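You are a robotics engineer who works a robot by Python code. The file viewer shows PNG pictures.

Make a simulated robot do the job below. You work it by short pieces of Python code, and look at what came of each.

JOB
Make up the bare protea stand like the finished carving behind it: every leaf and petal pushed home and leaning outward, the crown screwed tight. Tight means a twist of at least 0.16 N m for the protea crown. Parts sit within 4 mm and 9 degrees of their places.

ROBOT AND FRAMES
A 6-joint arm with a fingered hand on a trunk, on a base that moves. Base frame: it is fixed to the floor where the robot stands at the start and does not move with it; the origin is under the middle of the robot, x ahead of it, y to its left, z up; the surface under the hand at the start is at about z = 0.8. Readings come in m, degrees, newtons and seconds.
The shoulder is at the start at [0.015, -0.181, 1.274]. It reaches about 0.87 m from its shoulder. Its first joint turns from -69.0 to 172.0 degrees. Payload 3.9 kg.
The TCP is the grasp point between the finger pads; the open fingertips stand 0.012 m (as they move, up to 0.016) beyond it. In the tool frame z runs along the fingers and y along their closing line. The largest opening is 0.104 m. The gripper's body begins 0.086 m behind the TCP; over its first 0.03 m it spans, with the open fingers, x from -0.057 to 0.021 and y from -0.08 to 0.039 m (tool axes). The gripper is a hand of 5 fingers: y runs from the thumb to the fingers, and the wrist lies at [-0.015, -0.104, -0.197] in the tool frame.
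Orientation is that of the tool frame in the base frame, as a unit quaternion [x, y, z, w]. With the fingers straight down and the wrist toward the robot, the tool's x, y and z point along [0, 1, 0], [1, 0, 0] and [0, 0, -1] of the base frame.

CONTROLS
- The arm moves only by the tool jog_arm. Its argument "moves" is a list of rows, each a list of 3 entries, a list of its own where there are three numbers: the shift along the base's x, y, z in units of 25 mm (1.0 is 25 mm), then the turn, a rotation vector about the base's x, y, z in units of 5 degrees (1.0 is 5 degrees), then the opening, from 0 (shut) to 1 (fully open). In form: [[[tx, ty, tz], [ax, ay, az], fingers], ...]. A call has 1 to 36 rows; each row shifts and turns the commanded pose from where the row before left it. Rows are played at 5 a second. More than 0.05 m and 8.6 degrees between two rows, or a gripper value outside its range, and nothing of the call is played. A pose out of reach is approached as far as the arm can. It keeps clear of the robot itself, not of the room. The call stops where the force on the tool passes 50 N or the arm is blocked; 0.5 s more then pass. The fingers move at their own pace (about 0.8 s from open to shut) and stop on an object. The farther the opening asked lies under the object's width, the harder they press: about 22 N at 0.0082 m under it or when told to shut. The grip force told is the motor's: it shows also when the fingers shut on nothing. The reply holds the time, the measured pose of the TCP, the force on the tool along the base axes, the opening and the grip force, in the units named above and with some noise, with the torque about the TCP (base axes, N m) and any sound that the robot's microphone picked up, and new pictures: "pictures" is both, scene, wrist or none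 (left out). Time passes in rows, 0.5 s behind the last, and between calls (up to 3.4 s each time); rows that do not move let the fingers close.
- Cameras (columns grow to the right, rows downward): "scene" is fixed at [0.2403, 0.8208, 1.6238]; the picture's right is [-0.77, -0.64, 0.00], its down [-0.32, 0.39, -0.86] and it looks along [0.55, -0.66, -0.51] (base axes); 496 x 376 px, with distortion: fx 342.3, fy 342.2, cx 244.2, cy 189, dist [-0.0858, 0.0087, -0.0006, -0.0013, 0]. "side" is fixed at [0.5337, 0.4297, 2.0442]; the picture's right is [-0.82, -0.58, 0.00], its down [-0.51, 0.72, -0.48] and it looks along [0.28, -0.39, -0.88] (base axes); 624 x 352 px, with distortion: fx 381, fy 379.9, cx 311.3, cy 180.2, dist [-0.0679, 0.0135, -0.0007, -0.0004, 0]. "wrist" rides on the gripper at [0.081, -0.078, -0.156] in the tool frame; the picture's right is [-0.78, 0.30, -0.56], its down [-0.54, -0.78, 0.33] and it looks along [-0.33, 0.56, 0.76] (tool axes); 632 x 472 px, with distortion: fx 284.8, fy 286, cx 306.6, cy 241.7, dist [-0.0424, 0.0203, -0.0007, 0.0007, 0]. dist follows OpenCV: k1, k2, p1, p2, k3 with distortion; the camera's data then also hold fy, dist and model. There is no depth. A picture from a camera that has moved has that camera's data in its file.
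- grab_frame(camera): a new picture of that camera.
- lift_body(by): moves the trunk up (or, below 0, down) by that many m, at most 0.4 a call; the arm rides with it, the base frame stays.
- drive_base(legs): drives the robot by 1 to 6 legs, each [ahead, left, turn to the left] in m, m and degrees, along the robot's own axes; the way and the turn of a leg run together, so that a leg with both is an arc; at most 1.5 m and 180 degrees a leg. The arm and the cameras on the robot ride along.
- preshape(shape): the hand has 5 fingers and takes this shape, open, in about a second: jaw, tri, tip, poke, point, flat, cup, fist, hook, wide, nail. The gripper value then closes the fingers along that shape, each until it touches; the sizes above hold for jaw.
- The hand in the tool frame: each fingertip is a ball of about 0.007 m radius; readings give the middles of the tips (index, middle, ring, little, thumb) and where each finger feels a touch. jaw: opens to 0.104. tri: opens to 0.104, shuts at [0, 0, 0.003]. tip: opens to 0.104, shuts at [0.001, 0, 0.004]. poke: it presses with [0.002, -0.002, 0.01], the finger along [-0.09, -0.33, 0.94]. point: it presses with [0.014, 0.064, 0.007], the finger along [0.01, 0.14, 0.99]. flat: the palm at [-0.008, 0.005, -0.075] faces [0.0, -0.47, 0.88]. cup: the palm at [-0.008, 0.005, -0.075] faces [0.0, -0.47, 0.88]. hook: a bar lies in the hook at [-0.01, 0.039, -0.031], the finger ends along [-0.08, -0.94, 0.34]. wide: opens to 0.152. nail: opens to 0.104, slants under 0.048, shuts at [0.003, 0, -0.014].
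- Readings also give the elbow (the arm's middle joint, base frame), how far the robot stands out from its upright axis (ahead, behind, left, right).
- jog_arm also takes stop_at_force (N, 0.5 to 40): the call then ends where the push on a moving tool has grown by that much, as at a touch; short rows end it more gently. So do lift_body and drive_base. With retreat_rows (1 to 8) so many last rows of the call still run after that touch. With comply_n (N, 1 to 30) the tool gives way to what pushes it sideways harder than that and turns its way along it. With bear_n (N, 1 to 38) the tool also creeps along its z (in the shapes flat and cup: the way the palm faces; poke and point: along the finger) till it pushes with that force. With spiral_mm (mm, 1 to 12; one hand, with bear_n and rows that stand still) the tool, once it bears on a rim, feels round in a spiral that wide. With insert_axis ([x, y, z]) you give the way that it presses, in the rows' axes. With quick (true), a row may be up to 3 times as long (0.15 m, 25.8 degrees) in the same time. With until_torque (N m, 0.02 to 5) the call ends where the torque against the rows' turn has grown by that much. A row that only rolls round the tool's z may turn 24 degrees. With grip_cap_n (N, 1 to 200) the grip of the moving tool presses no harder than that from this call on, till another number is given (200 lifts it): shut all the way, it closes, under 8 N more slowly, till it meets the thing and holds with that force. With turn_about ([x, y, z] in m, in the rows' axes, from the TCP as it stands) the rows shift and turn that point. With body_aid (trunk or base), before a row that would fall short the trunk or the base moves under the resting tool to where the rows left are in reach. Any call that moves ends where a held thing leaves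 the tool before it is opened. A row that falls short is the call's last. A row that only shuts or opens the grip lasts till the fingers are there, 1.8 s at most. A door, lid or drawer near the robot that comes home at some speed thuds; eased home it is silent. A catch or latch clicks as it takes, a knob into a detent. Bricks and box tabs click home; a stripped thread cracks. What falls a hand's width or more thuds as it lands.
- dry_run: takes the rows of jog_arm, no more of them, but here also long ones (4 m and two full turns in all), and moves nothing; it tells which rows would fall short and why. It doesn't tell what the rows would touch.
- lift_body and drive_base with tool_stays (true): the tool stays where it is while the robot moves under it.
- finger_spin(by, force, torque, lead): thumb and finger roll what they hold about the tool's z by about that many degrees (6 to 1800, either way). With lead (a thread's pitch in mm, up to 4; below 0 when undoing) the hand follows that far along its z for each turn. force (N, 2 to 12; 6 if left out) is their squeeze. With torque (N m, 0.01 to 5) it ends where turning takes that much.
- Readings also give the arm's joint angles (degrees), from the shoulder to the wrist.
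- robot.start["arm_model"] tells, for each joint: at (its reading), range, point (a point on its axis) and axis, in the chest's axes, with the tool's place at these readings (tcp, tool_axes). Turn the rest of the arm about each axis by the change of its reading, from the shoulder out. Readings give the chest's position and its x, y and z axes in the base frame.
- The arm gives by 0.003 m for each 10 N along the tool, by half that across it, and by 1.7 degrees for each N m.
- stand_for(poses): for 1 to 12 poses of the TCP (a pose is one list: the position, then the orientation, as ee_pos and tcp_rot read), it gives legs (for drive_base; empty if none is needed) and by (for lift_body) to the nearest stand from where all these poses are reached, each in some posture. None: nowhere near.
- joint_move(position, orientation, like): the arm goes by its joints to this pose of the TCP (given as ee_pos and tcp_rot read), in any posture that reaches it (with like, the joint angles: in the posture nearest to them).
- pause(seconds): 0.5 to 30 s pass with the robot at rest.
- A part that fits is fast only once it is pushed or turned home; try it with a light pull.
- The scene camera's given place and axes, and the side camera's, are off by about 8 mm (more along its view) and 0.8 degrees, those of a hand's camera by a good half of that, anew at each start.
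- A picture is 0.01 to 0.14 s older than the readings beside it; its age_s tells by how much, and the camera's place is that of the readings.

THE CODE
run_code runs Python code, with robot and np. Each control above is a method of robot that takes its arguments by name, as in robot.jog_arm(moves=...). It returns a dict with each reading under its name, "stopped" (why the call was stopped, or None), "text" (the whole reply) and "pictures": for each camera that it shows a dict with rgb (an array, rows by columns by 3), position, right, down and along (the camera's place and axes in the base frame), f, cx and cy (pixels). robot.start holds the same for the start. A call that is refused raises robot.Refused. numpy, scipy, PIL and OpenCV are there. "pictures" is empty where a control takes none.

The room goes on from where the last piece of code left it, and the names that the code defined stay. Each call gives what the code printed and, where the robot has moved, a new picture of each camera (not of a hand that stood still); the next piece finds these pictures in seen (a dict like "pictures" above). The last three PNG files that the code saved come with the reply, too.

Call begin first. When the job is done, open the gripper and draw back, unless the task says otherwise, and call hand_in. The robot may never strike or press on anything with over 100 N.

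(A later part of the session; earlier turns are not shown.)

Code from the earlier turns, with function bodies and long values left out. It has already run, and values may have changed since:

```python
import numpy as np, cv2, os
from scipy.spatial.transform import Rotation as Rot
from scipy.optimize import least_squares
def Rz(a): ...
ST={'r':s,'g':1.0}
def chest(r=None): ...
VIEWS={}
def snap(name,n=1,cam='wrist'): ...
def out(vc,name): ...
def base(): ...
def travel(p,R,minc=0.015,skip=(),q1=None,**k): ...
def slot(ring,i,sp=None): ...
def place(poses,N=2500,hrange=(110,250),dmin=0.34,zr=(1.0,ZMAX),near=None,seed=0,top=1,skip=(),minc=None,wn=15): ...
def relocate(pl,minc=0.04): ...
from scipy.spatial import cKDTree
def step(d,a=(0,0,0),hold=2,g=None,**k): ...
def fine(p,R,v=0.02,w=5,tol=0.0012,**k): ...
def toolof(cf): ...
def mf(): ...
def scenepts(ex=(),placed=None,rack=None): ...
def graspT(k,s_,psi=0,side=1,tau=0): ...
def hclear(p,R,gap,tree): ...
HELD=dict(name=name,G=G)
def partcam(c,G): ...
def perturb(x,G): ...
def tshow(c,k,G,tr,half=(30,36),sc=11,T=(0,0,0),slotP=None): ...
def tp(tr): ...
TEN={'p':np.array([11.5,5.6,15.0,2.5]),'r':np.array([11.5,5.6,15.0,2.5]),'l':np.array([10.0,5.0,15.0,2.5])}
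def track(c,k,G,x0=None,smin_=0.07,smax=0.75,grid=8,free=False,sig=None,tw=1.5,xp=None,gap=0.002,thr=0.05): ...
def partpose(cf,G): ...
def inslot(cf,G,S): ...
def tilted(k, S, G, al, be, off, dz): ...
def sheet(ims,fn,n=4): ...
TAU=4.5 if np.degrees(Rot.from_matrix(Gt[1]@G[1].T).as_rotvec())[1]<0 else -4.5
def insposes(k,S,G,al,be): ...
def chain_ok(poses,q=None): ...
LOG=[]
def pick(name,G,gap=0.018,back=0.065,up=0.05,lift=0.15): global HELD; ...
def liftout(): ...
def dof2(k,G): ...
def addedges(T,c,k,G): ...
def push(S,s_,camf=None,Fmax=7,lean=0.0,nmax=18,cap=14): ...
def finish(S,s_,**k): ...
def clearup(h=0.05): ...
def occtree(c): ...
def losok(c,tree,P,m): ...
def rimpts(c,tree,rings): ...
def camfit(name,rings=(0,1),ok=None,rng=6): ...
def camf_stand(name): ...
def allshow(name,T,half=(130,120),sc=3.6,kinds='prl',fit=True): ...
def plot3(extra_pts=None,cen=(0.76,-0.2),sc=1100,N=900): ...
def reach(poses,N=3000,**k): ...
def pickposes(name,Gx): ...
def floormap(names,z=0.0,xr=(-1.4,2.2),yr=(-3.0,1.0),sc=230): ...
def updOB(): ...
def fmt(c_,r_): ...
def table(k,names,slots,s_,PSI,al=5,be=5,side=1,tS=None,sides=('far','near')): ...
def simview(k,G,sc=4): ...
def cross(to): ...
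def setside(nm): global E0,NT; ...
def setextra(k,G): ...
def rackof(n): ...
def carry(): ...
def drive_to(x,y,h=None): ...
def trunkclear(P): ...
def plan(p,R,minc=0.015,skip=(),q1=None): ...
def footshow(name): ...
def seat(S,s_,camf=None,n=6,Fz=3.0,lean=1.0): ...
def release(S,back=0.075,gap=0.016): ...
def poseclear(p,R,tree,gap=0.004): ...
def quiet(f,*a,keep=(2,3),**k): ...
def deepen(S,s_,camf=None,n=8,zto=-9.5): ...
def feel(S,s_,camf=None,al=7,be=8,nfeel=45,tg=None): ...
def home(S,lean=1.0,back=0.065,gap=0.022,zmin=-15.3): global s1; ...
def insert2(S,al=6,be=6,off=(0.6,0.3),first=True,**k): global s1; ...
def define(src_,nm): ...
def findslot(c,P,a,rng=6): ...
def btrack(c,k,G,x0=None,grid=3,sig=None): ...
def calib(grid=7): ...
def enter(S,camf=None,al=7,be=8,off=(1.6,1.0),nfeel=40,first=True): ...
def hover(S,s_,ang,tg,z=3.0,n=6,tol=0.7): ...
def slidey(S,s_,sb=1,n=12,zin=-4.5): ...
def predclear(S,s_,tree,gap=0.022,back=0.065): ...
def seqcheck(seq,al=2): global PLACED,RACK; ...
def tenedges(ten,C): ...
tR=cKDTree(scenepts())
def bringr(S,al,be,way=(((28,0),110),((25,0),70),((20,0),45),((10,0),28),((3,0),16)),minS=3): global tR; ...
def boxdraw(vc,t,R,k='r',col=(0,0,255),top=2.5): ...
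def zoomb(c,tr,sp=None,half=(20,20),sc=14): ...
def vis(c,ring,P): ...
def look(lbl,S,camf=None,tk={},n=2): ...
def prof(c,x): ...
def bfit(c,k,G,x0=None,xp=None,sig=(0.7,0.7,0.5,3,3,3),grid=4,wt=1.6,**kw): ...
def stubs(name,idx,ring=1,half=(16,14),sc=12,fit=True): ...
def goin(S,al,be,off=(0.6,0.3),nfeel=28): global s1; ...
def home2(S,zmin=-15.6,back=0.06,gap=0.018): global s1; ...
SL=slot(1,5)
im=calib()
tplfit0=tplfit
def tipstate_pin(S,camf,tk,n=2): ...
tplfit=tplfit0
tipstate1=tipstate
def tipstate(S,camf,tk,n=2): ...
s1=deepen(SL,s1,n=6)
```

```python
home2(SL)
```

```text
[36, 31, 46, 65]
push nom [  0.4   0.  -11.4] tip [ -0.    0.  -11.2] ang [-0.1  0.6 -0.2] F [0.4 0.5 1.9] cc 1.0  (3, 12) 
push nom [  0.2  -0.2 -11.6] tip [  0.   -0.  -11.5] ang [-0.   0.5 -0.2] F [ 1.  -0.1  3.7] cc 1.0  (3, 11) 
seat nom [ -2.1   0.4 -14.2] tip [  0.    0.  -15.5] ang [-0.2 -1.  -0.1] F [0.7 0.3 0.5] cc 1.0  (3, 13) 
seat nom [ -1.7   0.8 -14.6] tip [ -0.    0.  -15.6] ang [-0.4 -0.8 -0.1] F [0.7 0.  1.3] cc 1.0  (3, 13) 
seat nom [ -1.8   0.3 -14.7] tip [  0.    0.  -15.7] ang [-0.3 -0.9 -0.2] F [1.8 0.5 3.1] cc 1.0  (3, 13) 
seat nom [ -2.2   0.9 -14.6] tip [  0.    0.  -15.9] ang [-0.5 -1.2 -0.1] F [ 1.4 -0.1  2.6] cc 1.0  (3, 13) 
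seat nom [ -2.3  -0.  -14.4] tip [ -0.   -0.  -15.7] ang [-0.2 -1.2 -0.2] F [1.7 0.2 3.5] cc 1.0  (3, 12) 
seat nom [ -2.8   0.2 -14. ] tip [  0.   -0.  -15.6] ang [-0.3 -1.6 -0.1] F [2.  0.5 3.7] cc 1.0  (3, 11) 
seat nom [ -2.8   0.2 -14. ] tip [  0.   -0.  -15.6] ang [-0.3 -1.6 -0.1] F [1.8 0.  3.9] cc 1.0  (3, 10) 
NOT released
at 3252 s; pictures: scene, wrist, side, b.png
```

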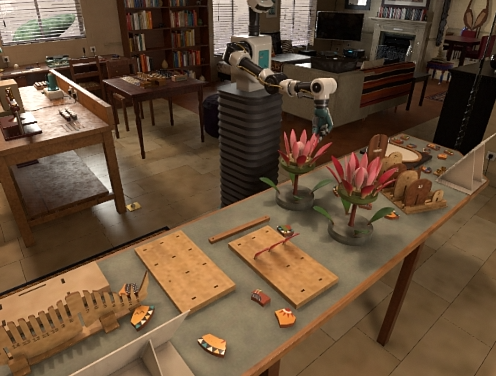

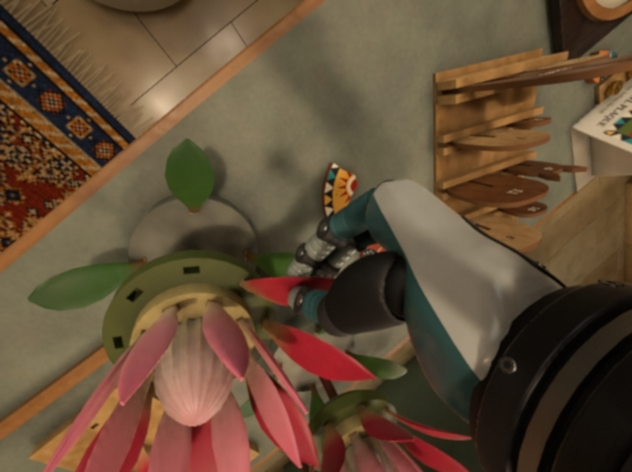

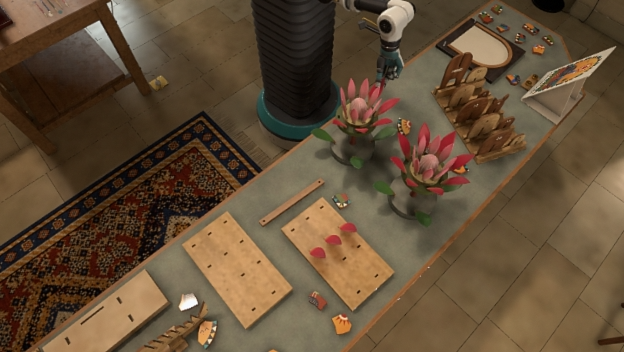

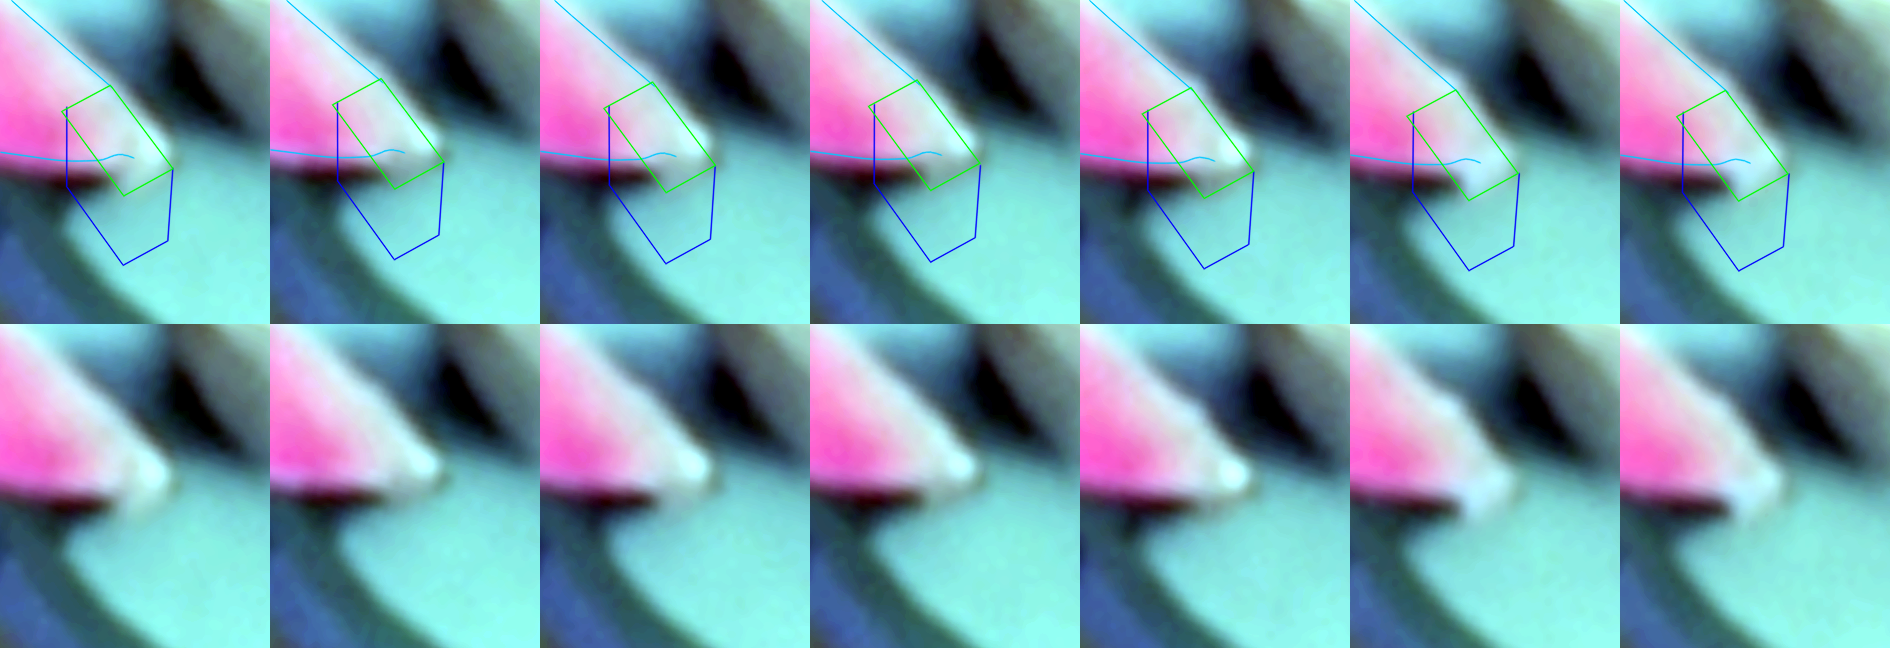

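```python
def wiggle(S,s_,Fz=3.5,pat=((0.75,0),(0.75,0.25),(0.5,0.25),(0.3,0),(0.5,-0.25),(0.75,-0.25),(0.55,0))):
    Ra=Rz(S[1])
    for lx,ly in pat:
        e=s_['F']-Fz*np.array([lx,ly,1]);step(Ra@np.clip(e*[0.7,0.9,0.6],-1.2,1.2),hold=3);s_=look('wig',S)
    return s_
s1=wiggle(SL,s1);sheet(LOG[-7:],'a.png',7)
```

```text
wig nom [ -2.8   0.2 -13.9] tip [  0.   -0.  -15.5] ang [-0.3 -1.6 -0.1] F [2.4 0.8 4.1] cc 1.0  (3, 10) 
wig nom [ -3.7   0.3 -14.6] tip [  0.    0.  -16.7] ang [-0.3 -2.2 -0.1] F [2.  0.3 4.1] cc 1.0  (3, 10) 
wig nom [ -3.8   0.4 -14.5] tip [  0.    0.  -16.7] ang [-0.4 -2.2 -0.1] F [2.3 0.  4.6] cc 1.0  (3, 10) 
wig nom [ -3.3   0.9 -14.8] tip [  0.    0.  -16.6] ang [-0.7 -1.8  0.1] F [1.8 0.3 3.9] cc 1.0  (3, 11) 
wig nom [ -3.1   1.8 -14.4] tip [  0.   -0.  -16.1] ang [-1.1 -1.7  0.3] F [ 1.5 -0.2  3. ] cc 1.0  (3, 11) 
wig nom [ -3.    1.8 -14.7] tip [  0.   -0.  -16.3] ang [-1.1 -1.6  0.4] F [ 1.3 -0.2  2.4] cc 1.0  (3, 11) 
wig nom [ -2.8   1.5 -15.1] tip [  0.    0.  -16.7] ang [-1.  -1.5  0.3] F [ 2.4 -0.1  3.8] cc 1.0  (3, 12)
at 3259 s; pictures: scene, wrist, side, a.png
```

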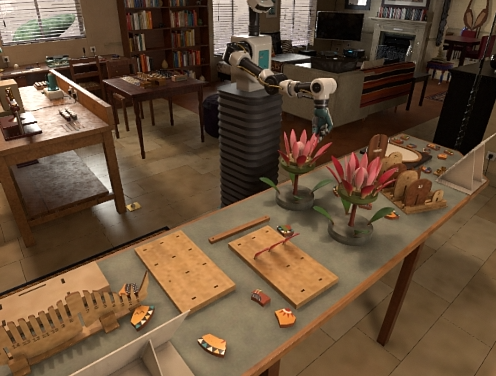

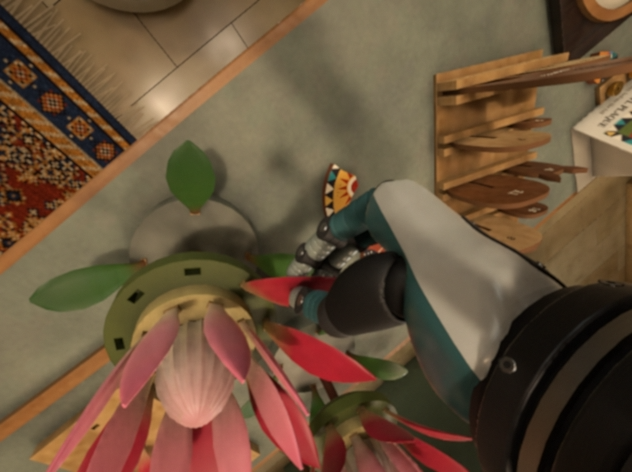

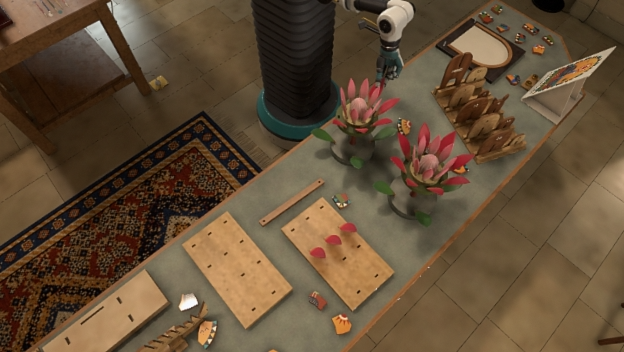

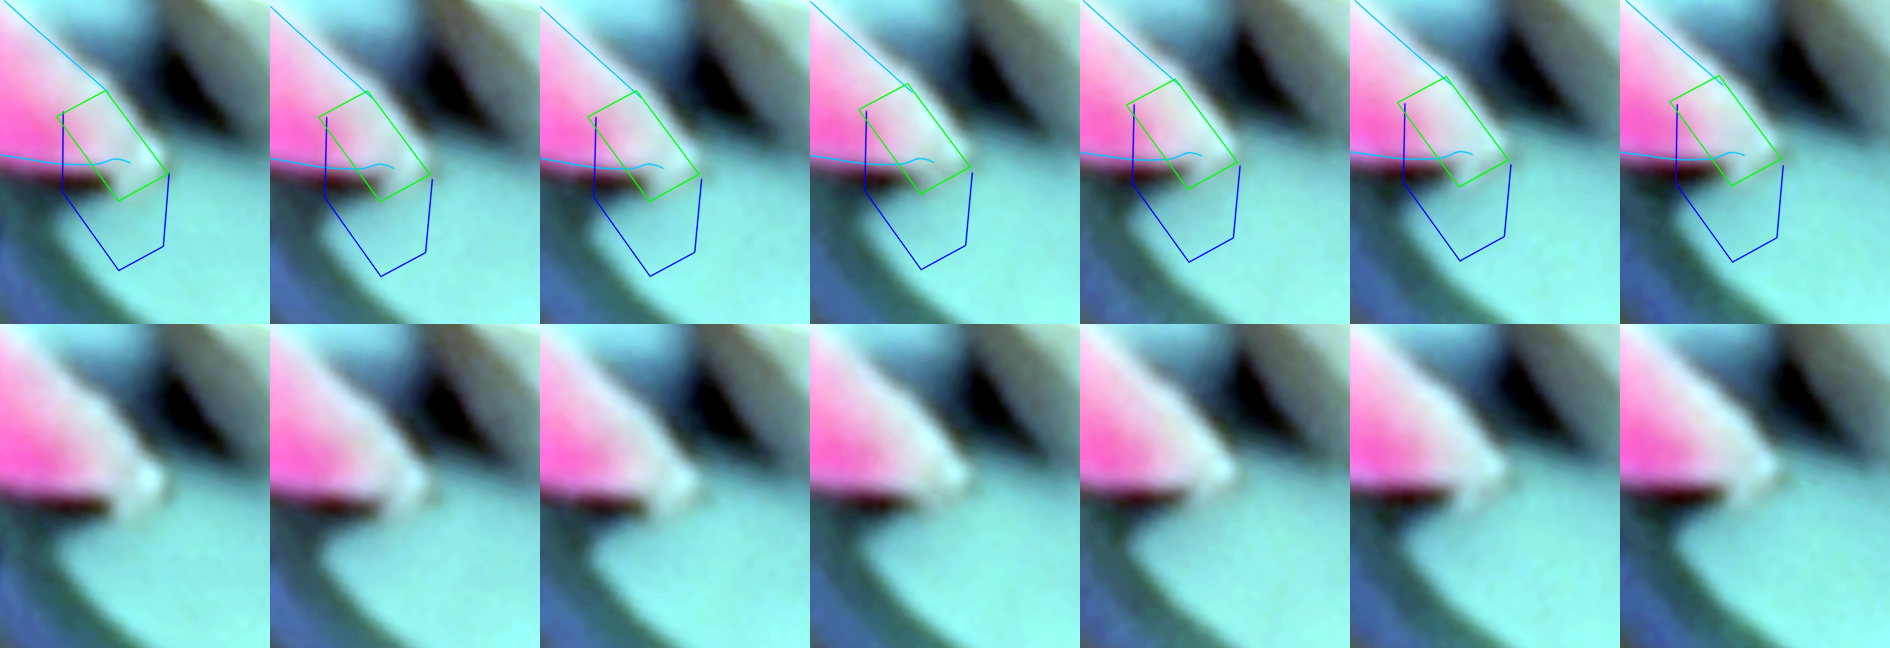

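```python
out(release(SL,back=0.06,gap=0.018),'b.png');print(clearup(0.05));updOB()
```

```text
(np.float64(0.025617370822244495), 'or7')
at 3266 s; pictures: scene, wrist, side, b.png
```

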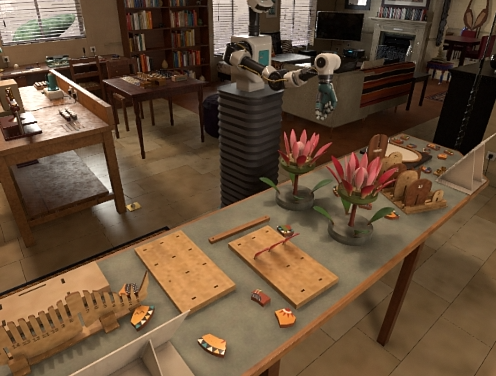

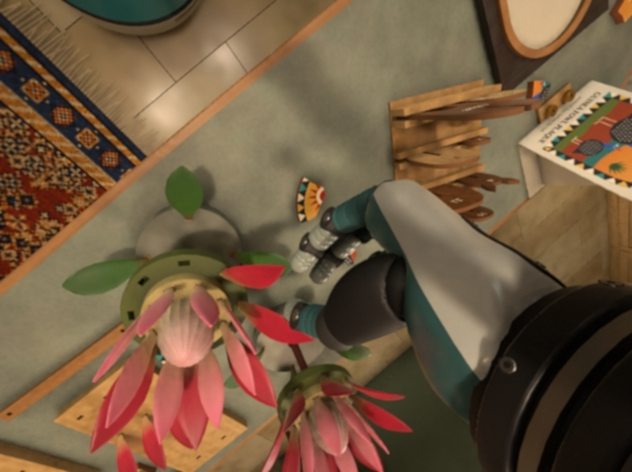

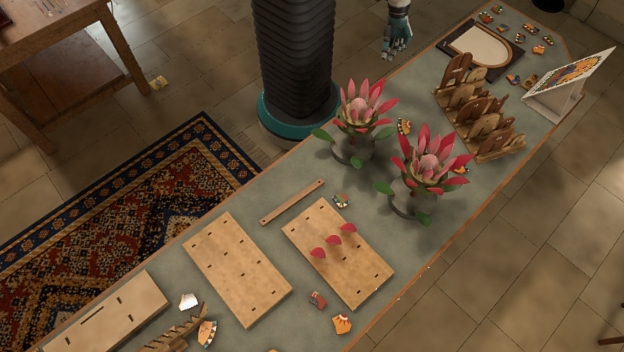

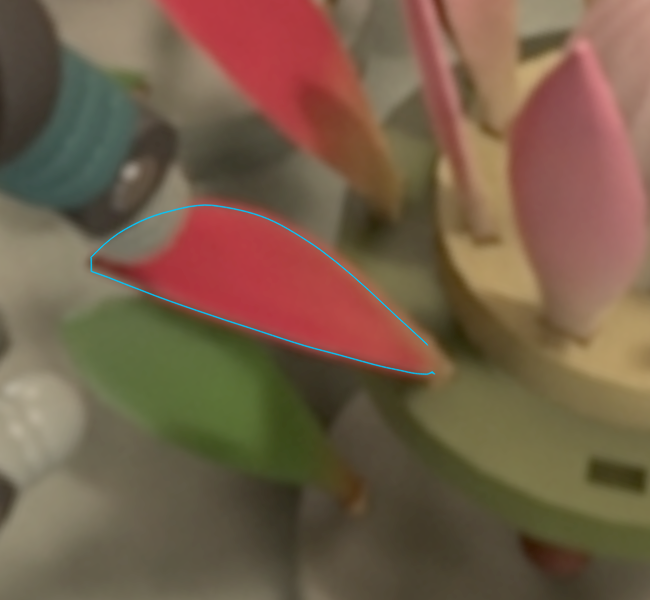

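```python
seqcheck([('r4','near',6,0.67,(-15,)),('r3','near',0,0.63,(10,14,18)),('r5','near',7,0.67,(-12,-15,-20))])
setside('far');cross('near')
```

```text
r4 near slot 6 s 0.67 psi -15 self 6 pick 30 17 ins [(7, 24, 6), (-7, 24, 10)]
r3 near slot 0 s 0.63 psi 10 self 9 pick 40 11 ins [(7, 21, 10), (-7, 21, 4)]
r3 near slot 0 s 0.63 psi 14 self 9 pick 40 10 ins [(7, 21, 12), (-7, 21, 5)]
r3 near slot 0 s 0.63 psi 18 self 9 pick 40 10 ins [(7, 21, 14), (-7, 20, 5)]
r5 near slot 7 s 0.67 psi -12 self 7 pick 43 16 ins [(7, 24, 3), (-7, 24, 10)]
r5 near slot 7 s 0.67 psi -15 self 6 pick 43 18 ins [(7, 24, 4), (-7, 24, 10)]
r5 near slot 7 s 0.67 psi -20 self 4 pick 42 20 ins [(7, 24, 5), (-7, 24, 10)]
near [  0.0262  -0.083  -10.4   ]
at 3304 s; pictures: scene, wrist, side
```

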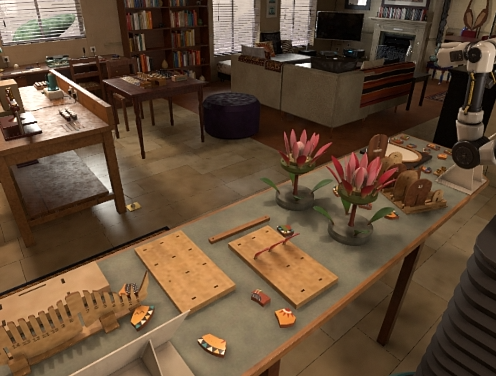

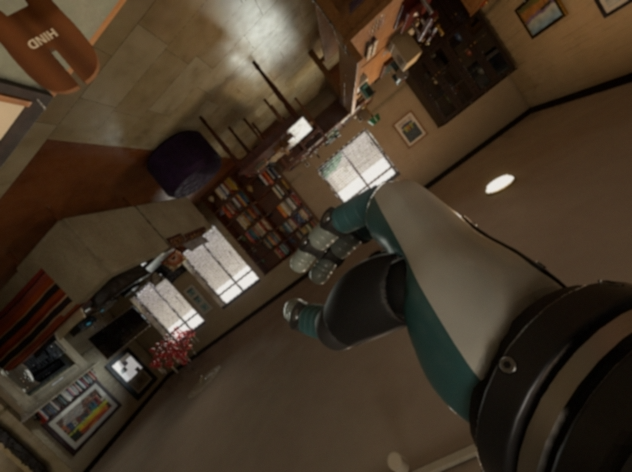

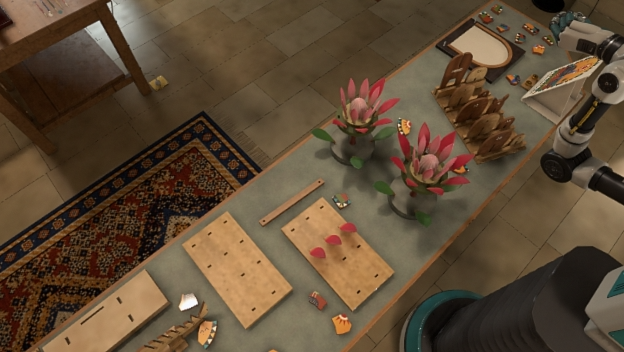

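```python
setside('near');updOB()
Gx=graspT('r',0.67,-15,1,TAU)
ims=pick('r4',Gx,gap=0.018,up=0.04,lift=0.12);out(np.hstack(ims),'a.png')
```

```text
base [ 0.0046 -0.0648 46.6   ] 1.341 S 12.2
pre 0.19 x [ 0.7 -0.8  0.   0.2 -0.2 -0.7] tip [ 1.04  0.77 -0.44] ten [11.5  5.7 16.3  2.5] 49 0 0.2
at x [-0.5  2.  -0.   0.1 -0.2 -0.1] tip [-0.28  2.3  -0.18] ten [11.5  5.7 16.3  2.5] 35 0 0.16
grip 8.0 [ 1.88 -0.39  1.51] [[0.0079, 0.0042, 0.0021], [-0.0082, 0.0036, 0.0006], None, None, [0.0011, -0.0018, 0.0024]]
out [[0.0085, 0.0054, 0.0032], [-0.0074, 0.0037, 0.0017], None, None, [-0.0002, -0.0012, 0.0014]]
lifted x [ 1.7  0.2 -0.5 -0.2 -0.   0.7] tip [ 1.77 -0.69 -0.49] ten [11.5  5.7 16.3  2.5] 27 0 0.16
at 3327 s; pictures: scene, wrist, side, a.png
```

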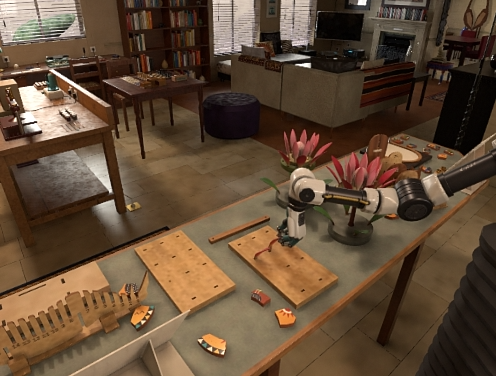

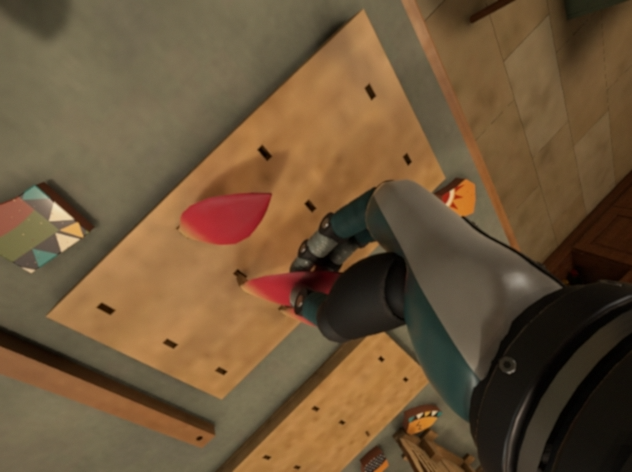

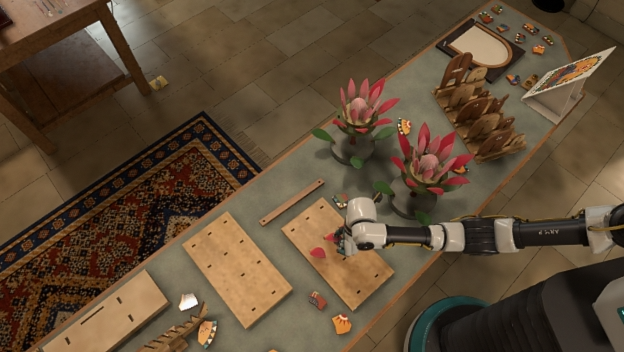

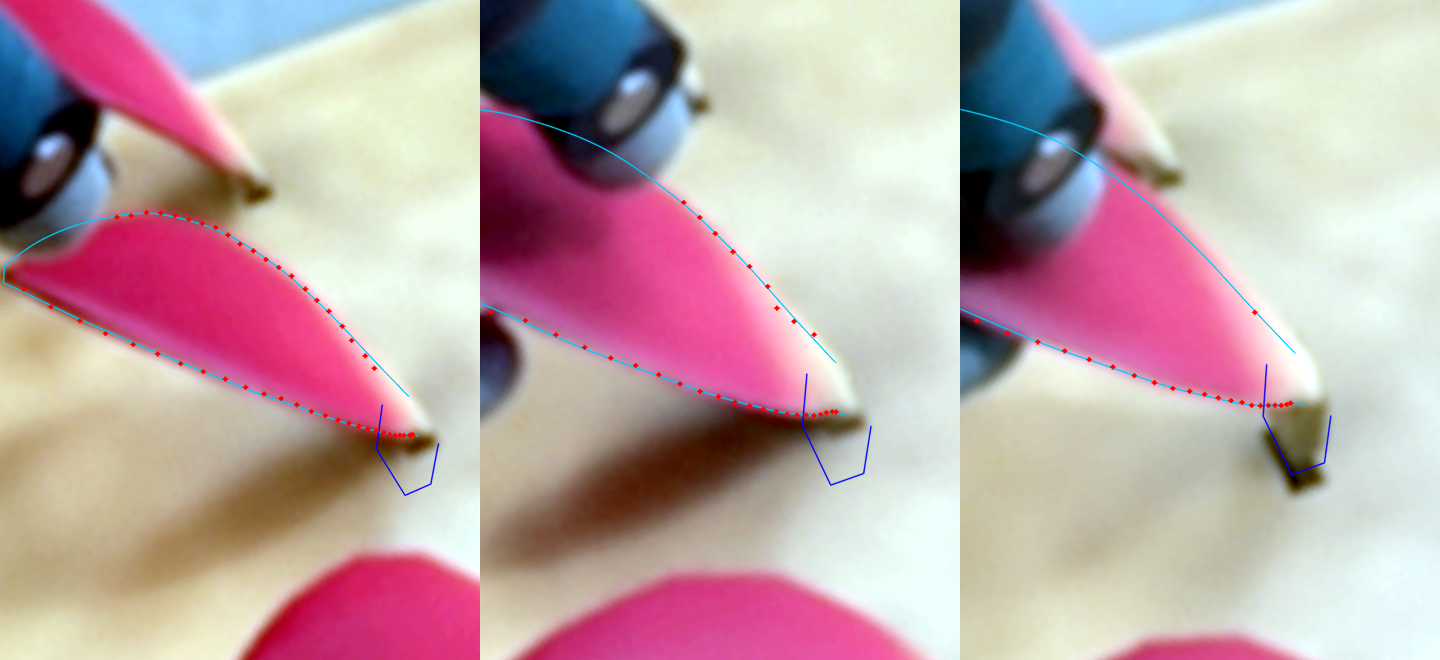

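```python
liftout();updOB();cross('far');print(ST['r'].get('touch'));assert sum(t is not None for t in ST['r']['touch'])>=3
SL=slot(1,6);wp=bringr(SL,5,-6)
im=calib();LOG.clear();s1=look('45',SL);out(im,'b.png')
```

```text
up [[0.0083, 0.0039, 0.0028], [-0.0082, 0.0037, 0.0029], None, None, [0.0003, -0.001, 0.002]]
far [  1.352   -1.1523 178.8   ]
[[0.0077, 0.0051, 0.0047], [-0.0078, 0.0037, 0.0032], None, None, [0.0009, -0.0005, 0.0035]]
way [(88, 31), (60, 24), (45, 23), (32, 17), (25, 14)]
S 0.9 (np.float64(0.12398835350966059), 'op4')
Traceback (most recent call last):
  File "code249", line 2, in <module>
    SL=slot(1,6);wp=bringr(SL,5,-6)
                    ~~~~~~^^^^^^^^^
  File "code219", line 6, in bringr
    pl=place(wp+ps+[(pf[0]-0.06*pf[1][:,2],pf[1])],N=8000,hrange=(90,280),wn=6,skip=sk);print('S',round(pl['S'],1),pl['cl']);assert pl['S']>minS
                                                                                                                                    ^^^^^^^^^^^^
AssertionError
at 3374 s; pictures: scene, wrist, side
```

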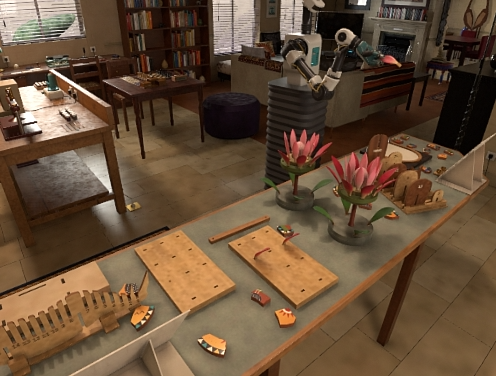

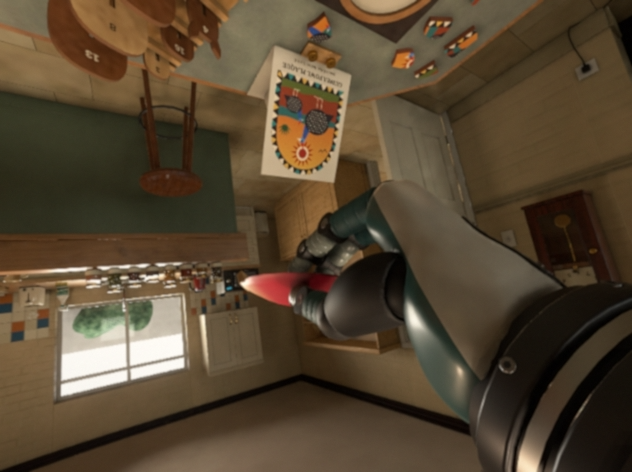

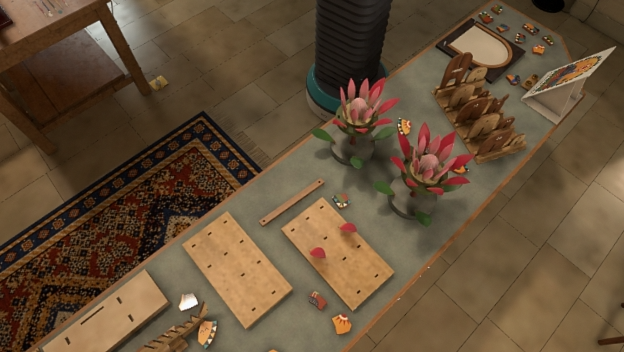

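```python
G_=HELD['G']
for al_,be_,way in [(5,-6,((35,0),75)),(5,-6,((35,0),60)),(5,-8,((35,0),60)),(3,-8,((35,0),60)),(3,-8,((35,0),75))]:
    wp=[tilted('r',SL,G_,al_,be_,o,dz) for o,dz in (way,((20,0),45),((10,0),28),((3,0),16))];ps=insposes('r',SL,G_,al_,be_)[1:];pf=ps[-1]
    pl=place(wp+ps+[(pf[0]-0.05*pf[1][:,2],pf[1])],N=8000,hrange=(90,280),wn=6,skip=('model',));print(al_,be_,way,poseclear(*wp[0],tR),round(pl['S'],1),np.round([pl['x'],pl['y'],pl['h'],pl['z']],2))
```

```text
5 -6 ((35, 0), 75) (71, 33, 20, 'op4') 2.0 [  1.42  -0.97 178.8    1.34]
5 -6 ((35, 0), 60) (64, 35, 20, 'op4') 3.5 [  1.5   -0.98 187.12   1.34]
5 -8 ((35, 0), 60) (63, 35, 20, 'op4') 3.3 [  1.43  -1.02 178.8    1.34]
3 -8 ((35, 0), 60) (66, 35, 20, 'op4') 4.2 [  1.44  -1.02 178.8    1.34]
3 -8 ((35, 0), 75) (72, 34, 20, 'op4') 3.2 [  1.44  -1.02 178.8    1.34]
at 3374 s; pictures: none, as the robot has not moved
```

```python
def bringr2(S,be,way,go=True,minS=4):
    global tR
    updOB();tR=cKDTree(scenepts());G_=HELD.get('Gc',HELD['G']);wp=[tilted('r',S,G_,al,be,o,dz) for o,dz,al in way]
    cl=[poseclear(*w,tR)[:3] for w in wp];print('way',cl);assert min(min(c_[:2]) for c_ in cl)>=8
    ps=insposes('r',S,G_,way[-1][2],be)[1:];pf=ps[-1];sk=('model',)
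    pl=place(wp+ps+[(pf[0]-0.055*pf[1][:,2],pf[1])],N=10000,hrange=(90,280),wn=3,skip=sk);print('S',round(pl['S'],1),pl['cl'],np.round([pl['x'],pl['y'],pl['h'],pl['z']],2))
    if not go: return
    assert pl['S']>minS
    relocate(pl);print(base(),chest()[0][2])
    travel(*wp[0],minc=0.008);m=chain_ok(wp[1:]+ps);print('margin',m);assert m>1.5
    fine(*wp[1],stop_at_force=3);return wp
for be_,way in [(-7,(((42,0),55,-6),((22,0),38,1),((10,0),26,4),((3,0),14,4))),(-7,(((45,0),45,-3),((22,0),32,3),((10,0),22,4),((3,0),14,4)))]: bringr2(SL,be_,way,go=False)
```

```text
way [(82, 46, 30), (51, 28, 9), (33, 18, -2), (26, 15, -10)]
S 11.8 (np.float64(0.11767786162807975), 'op4') [  1.5    0.06 257.38   1.34]
way [(79, 50, 32), (47, 28, 9), (33, 19, -2), (26, 15, -10)]
S 12.3 (np.float64(0.11776764076305726), 'op4') [  1.5    0.06 257.38   1.34]
at 3374 s; pictures: none, as the robot has not moved
```

```python
wp=bringr2(SL,-7,(((45,0),45,-3),((22,0),32,3),((10,0),22,4),((3,0),14,4)))
im=calib();LOG.clear();s1=look('32',SL);out(im,'b.png')
```

```text
way [(79, 50, 32), (47, 28, 9), (33, 19, -2), (26, 15, -10)]
S 12.3 (np.float64(0.11776764076305726), 'op4') [  1.5    0.06 257.38   1.34]
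[   1.5209    0.038  -105.    ] 1.3484
margin 12.081084373290224
cal x [-1.5  2.2 -0.2 -3.1 -2.6 -2.3] tip [ 2.31 -0.62 -2.03] ten [11.5  5.7 16.3  2.5] 42 17 0.17
32 nom [22.3 -0.4 30.7] tip [22.4 -0.3 30.6] ang [-9.7 -5.8 -2.1] F [ 0.1 -0.  -0.1] cc 1.36  (3, 7)
at 3396 s; pictures: scene, wrist, side, b.png
```

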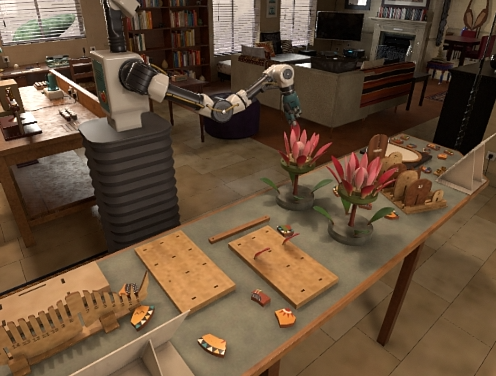

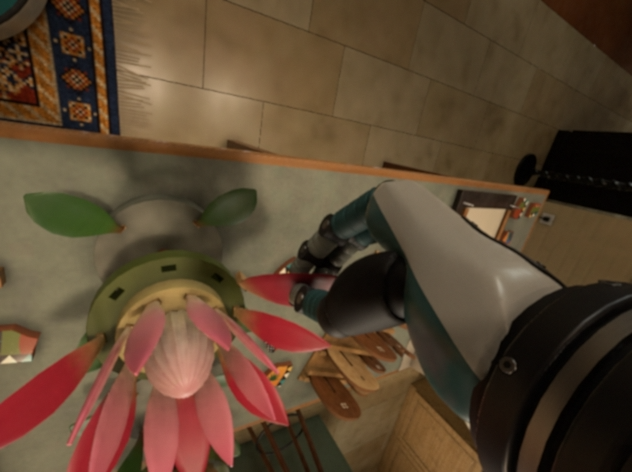

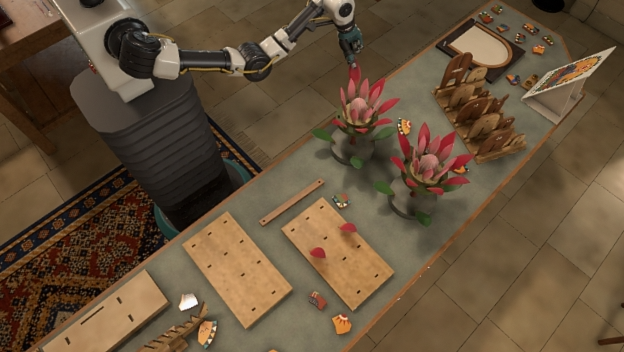

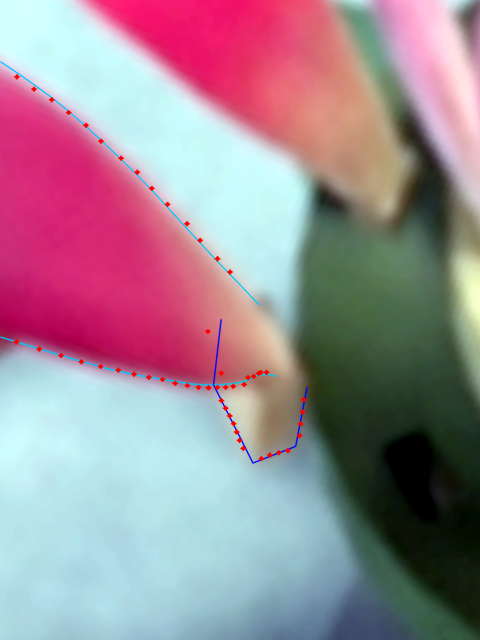

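```python
deepen0=deepen
def deepen(S,s_,camf=None,n=8,zto=-9.5):
    HELD['inside']=True;return deepen0(S,s_,camf,n,zto)
def tipstate(S,camf,tk,n=2):
    if HELD.get('pinned'): return tipstate_pin(S,camf,tk,n)
    s_=tipstate1(S,camf,tk,n)
    if HELD.get('inside') and HELD.get('blind') is None and np.abs(s_['tip'][:2]).max()>2.6: print('(pinned)',end=' ');HELD['pinned']=True;return tipstate_pin(S,camf,tk,n)
    return s_
def goin(S,al,be,off=(0.6,0.3),nfeel=28,way=(((10,0),22),((3,0),14))):
    global s1
    G_=HELD['Gc']
    for o,dz in way: fine(*tilted('r',S,G_,al,be,o,dz),stop_at_force=2.5)
    LOG.clear();s1=look('14',S);assert np.abs(s1['tip'][:2]).max()<9
    tg=np.array([off[0],off[1]*np.sign(be)]);HELD['tg']=tg
    s1=quiet(hover,S,s1,(be,-al,0),tg,z=8,n=2,keep=(0,1));s1=quiet(hover,S,s1,(be,-al,0),tg,z=3.3,n=5,keep=(0,2))
    s1=feel(S,s1,None,al,be,nfeel=nfeel);print(s1['ok']);sheet(LOG[-1::-3][::-1][-7:],'a.png',7)
goin(SL,5,-6)
```

```text
14 nom [ 2.4 -0.1 14.8] tip [ 4.1 -1.9 14.2] ang [-7.  -6.1  0.3] F [ 0.2  0.1 -0.2] cc 1.28  (2, 4) 
hover nom [-0.1  1.3 15.2] tip [ 1.6 -0.7 14.7] ang [-7.  -6.   0.3] F [-0.   0.1 -0.2] cc 1.3  (2, 3) 
hover nom [-0.4  2.3 10.5] tip [-0.7  3.6 10.5] ang [-5.4 -4.8 -0.5] F [0.2 0.1 0. ] cc 1.24  (2, 3) 
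... 2 more
hover nom [-0.6  0.2  3.6] tip [-0.4 -1.6  3.6] ang [-7.1 -5.2  0.3] F [ 0.4 -0.3  0. ] cc 1.22  (2, 3) 
hover nom [1.2 1.7 3.6] tip [0.8 0.4 3.8] ang [-6.8 -4.8  0.3] F [0.2 0.  0. ] cc 1.24  (2, 3) 
feel nom [0.7 1.  2.5] tip [ 0.4 -0.3  2.8] ang [-6.7 -4.9  0.2] F [-0.1 -0.  -0.1] cc 1.25  (2, 4) 
feel nom [1.5 1.8 2.3] tip [0.2 0.1 3.1] ang [-7.1 -4.2  0.3] F [-0.1 -0.2  0.1] cc 1.23  (2, 4) 
feel nom [2.2 1.  2.4] tip [ 0.6 -0.2  3.3] ang [-6.9 -4.1  0.1] F [ 0.1 -0.2 -0. ] cc 1.25  (2, 5) 
feel nom [1.9 1.5 1.1] tip [-0.4 -0.3  2.4] ang [-7.2 -3.5  0.3] F [ 0.4 -0.2  1. ] cc 1.22  (2, 4) 
feel nom [2.  0.9 1.7] tip [ 0.  -0.6  2.8] ang [-6.9 -3.8  0.2] F [ 0.1 -0.   0.7] cc 1.21  (2, 6) 
feel nom [1.5 1.1 2.7] tip [ 0.4 -0.7  3.4] ang [-7.2 -4.3  0.3] F [ 0.1 -0.2 -0.2] cc 1.24  (2, 3) 
feel nom [1.6 2.5 2.1] tip [0.1 0.  3. ] ang [-7.5 -4.   0.5] F [0.3 0.1 0.4] cc 1.22  (2, 5) 
feel nom [2.6 3.  1.7] tip [ 0.1 -0.1  3.2] ang [-7.8 -3.3  0.6] F [0.3 0.2 0.9] cc 1.17  (2, 5) 
feel nom [1.5 4.3 2. ] tip [0.2 0.6 3. ] ang [-8.1 -4.2  0.9] F [0.4 0.1 1.1] cc 1.19  (2, 4) 
feel nom [0.2 4.3 1.6] tip [-0.4 -0.   2.4] ang [-8.5 -4.6  0.9] F [0.8 0.1 1.1] cc 1.2  (2, 4) 
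feel nom [0.4 5.9 2.4] tip [0.3 0.  3.1] ang [-9.2 -4.9  1.4] F [0.6 0.2 0.6] cc 1.21  (2, 3) 
feel nom [-1.1  6.5  2.8] tip [0.  0.7 3. ] ang [-9.2 -5.7  1.5] F [ 0.5 -0.3  0.2] cc 1.18  (2, 4) 
feel nom [-0.9  6.8  2.3] tip [0.3 0.  2.7] ang [-9.8 -5.7  1.8] F [0.7 0.1 0.8] cc 1.15  (2, 4) 
feel nom [-2.9  7.3  2.8] tip [-0.   0.3  2.4] ang [-9.8 -6.9  1.8] F [ 0.7 -0.1  1.4] cc 1.16  (2, 4) 
feel nom [-2.8  8.2  3.9] tip [0.4 2.4 3.2] ang [-9.1 -7.   1.6] F [ 0.3 -0.   0.5] cc 1.19  (2, 5) 
feel nom [-3.9  7.5  3. ] tip [-0.1  1.6  2. ] ang [-9.2 -7.4  1.5] F [ 1.1 -0.3  2. ] cc 1.16  (2, 5) 
feel nom [-4.2  7.3  3.4] tip [0.1 1.5 2.2] ang [-9.1 -7.7  1.5] F [ 0.4 -0.1  0.7] cc 1.16  (2, 4) 
feel nom [-5.4  8.1  5. ] tip [0.4 2.5 3.2] ang [-9.  -8.7  1.5] F [0.3 0.2 0.4] cc 1.18  (2, 5) 
feel nom [-6.6  9.4  5.2] tip [0.3 2.6 3.3] ang [-9.6 -9.3  1.8] F [0.5 0.1 0.6] cc 1.17  (2, 5) 
feel nom [-7.9  9.1  5.4] tip [-0.1  2.8  3. ] ang [ -9.3 -10.    1.7] F [0.4 0.1 0.4] cc 1.16  (2, 5) 
feel nom [-7.8  9.   5.2] tip [0.  2.9 2.8] ang [ -9.1 -10.    1.7] F [-0.1 -0.   0.1] cc 1.19  (2, 5) 
feel nom [-8.8  8.7  4. ] tip [0.5 2.  1.2] ang [ -9.4 -11.    1.8] F [ 0.5 -0.  -0.3] cc 1.14  (2, 5) 
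feel nom [-10.1   8.9   3.9] tip [0.5 1.5 0.8] ang [ -9.8 -11.8   2.1] F [ 0.3 -0.3 -0. ] cc 1.15  (2, 5) 
feel nom [-11.1   8.4   4.2] tip [-3.3  3.9  1.5] ang [ -8.4 -10.    1.3] F [-0.1 -0.2 -0. ] cc 0.76  (2, 6) 
feel nom [-9.8  6.9  4. ] tip [0.5 0.9 0.7] ang [ -9.1 -11.5   1.7] F [ 0.   0.1 -0.3] cc 1.13  (2, 4) 
feel nom [-11.2   7.7   4.2] tip [-5.8 10.2  1.8] ang [-4.6 -8.5 -0.8] F [ 0.4 -0.1  0.1] cc 0.83  (2, 5) 
feel nom [-10.1   7.2   4.8] tip [-5.1 10.2  2.5] ang [-4.4 -8.3 -1. ] F [ 0.1  0.1 -0. ] cc 0.83  (2, 5) 
feel nom [-8.3  6.4  4.3] tip [0.3 2.3 1.3] ang [ -8.  -10.6   1.1] F [-0.   0.1 -0.7] cc 1.18  (2, 4) 
False
at 3443 s; pictures: scene, wrist, side, a.png
```

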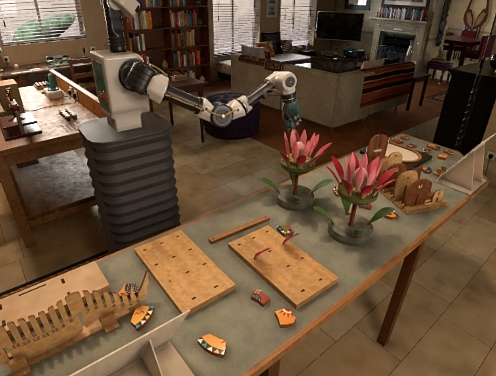

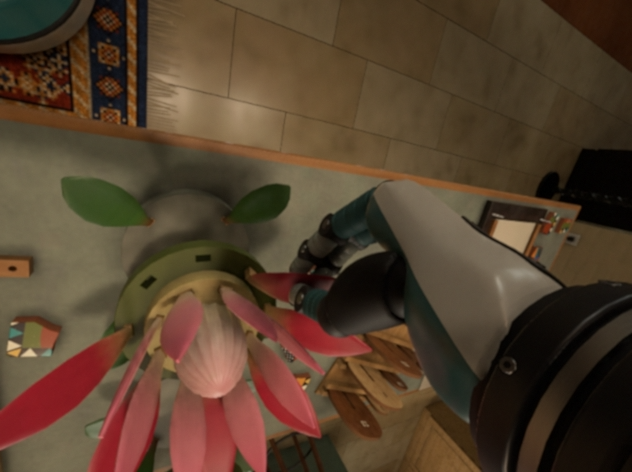

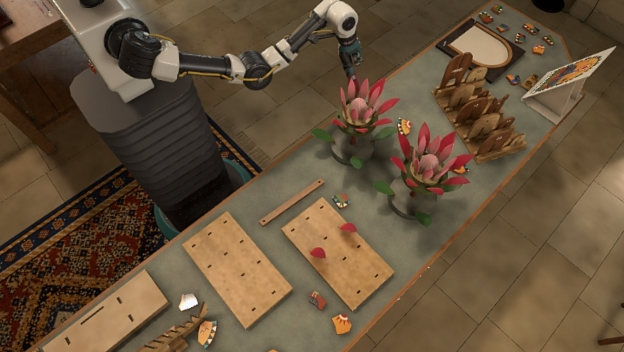

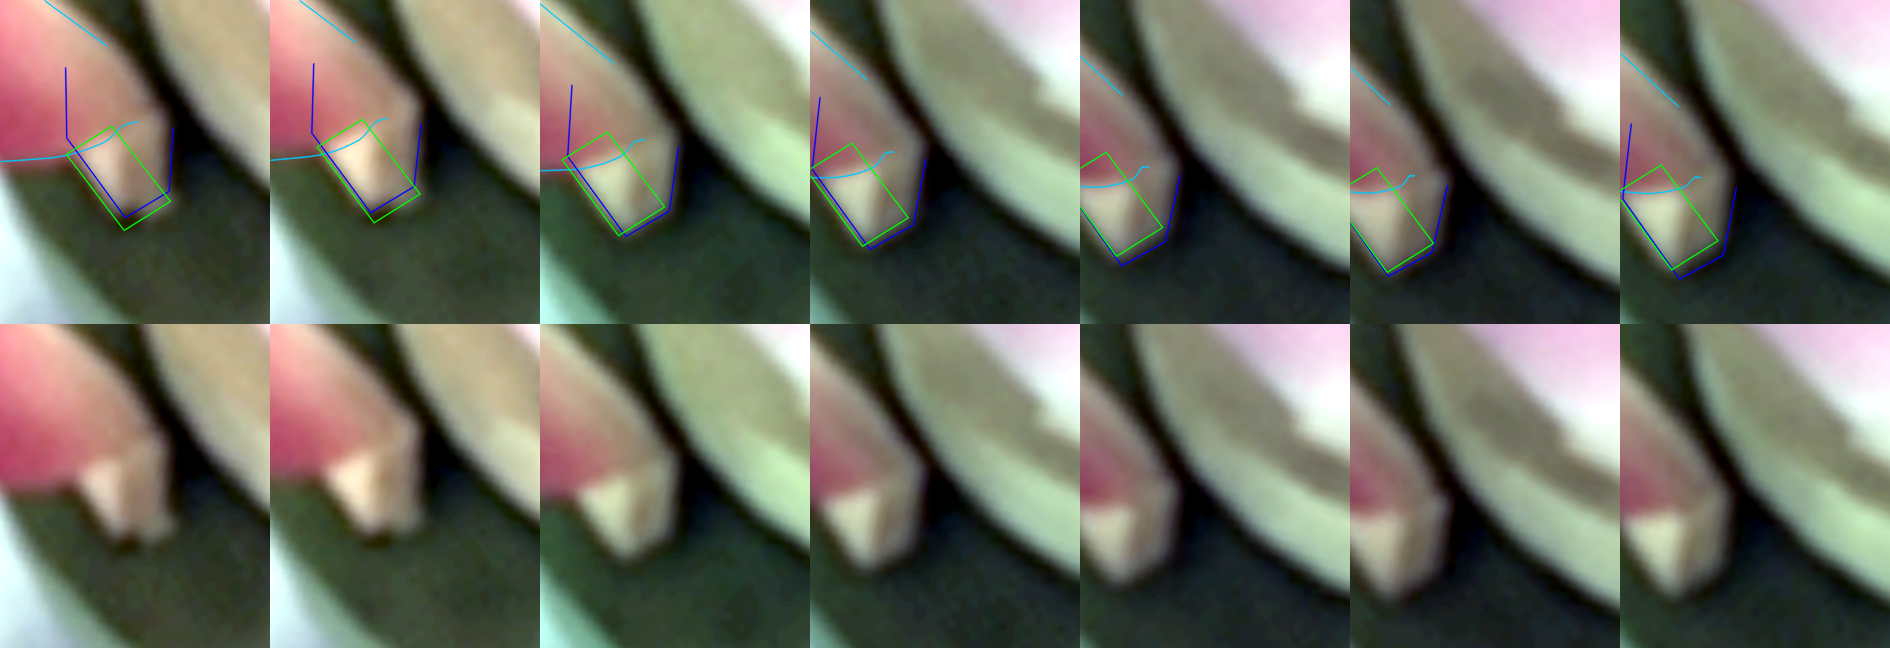

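```python
print(hclear(*toolof(s1['cf']),0.004,tR),ST['r'].get('touch'))
step(Rz(SL[1])@[1.5,-1,3],hold=2);step(Rz(SL[1])@[1.5,-1,4],hold=4)
HELD['tpl']['d']=s1['d'];LOG.clear();s1=look('lift',SL,n=5);print(s1['d'],s1['cam'])
k,G=HELD['k'],HELD['G'];c=VIEWS['i1'];Gc=HELD['Gc'];Ra=Rz(SL[1]);H=TEN['r'][2]/1000
P,Rp=partpose(s1['cf'],G);Pc,Rpc=partpose(s1['cf'],Gc);tt_,RR=s1['tr']['t'],s1['tr']['R']
Rn=Rp.T@Rpc@RR;tn=Rp.T@(Pc+Rpc@tt_-P);x0=np.r_[(tn+Rn@G[0]-G[0])*1000,np.degrees(Rot.from_matrix(Rn).as_rotvec())];print(np.round(x0,1))
ims=[]
for xp,sg in ((np.zeros(6),[1,1,0.7,4,6,2]),(np.array([1.7,0,-1.6,0,0,0]),[0.5,1,0.4,4,6,2])):
    tr=track(c,k,G,x0=x0,xp=xp,grid=3,tw=2.5,sig=np.array(sg));tp(tr);print('  tip in slot',np.round(Ra.T@(P+Rp@(tr['t']+tr['R']@[0,0,-H])-SL[0])*1000,1),np.round(np.degrees(Rot.from_matrix(Ra.T@Rp@tr['R']).as_rotvec()),1))
    ims.append(tshow(c,k,G,tr,half=(32,36),sc=10,T=(0.012,0,0.005),slotP=inslot(s1['cf'],G,SL)))
out(np.hstack(ims),'a.png')
```

```text
0.014227602137754038 [[0.0076, 0.0049, 0.0048], [-0.0082, 0.0031, 0.003], None, None, [0.0002, -0.0018, 0.0032]]
lift nom [-6.5  3.2 10.7] tip [ 0.1 -3.6  8.8] ang [-9.6 -9.2  1.8] F [ 0.2  0.1 -0.1] cc 1.17  (3, 4) 
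[ 6.2196 -6.5428] [0.0415 0.1365 0.2488]
[-1.5  2.1 -0.4 -6.6 -6.8 -0.3]
x [-0.9  1.2  0.  -7.6 -6.4 -2.6] tip [ 8.37 -8.33 -3.8 ] ten [11.5  5.7 16.3  2.5] 39 17 0.26
  tip in slot [-0.2 -4.3  9.6] [-10.6  -8.9  -0.6]
x [-1.1  0.3 -1.5 -7.5 -6.3 -2.5] tip [ 8.03 -9.03 -5.29] ten [11.5  5.7 16.3  2.5] 39 18 0.26
  tip in slot [-0.4 -5.1  8.1] [-10.5  -8.7  -0.5]
at 3445 s; pictures: scene, wrist, side, a.png
```

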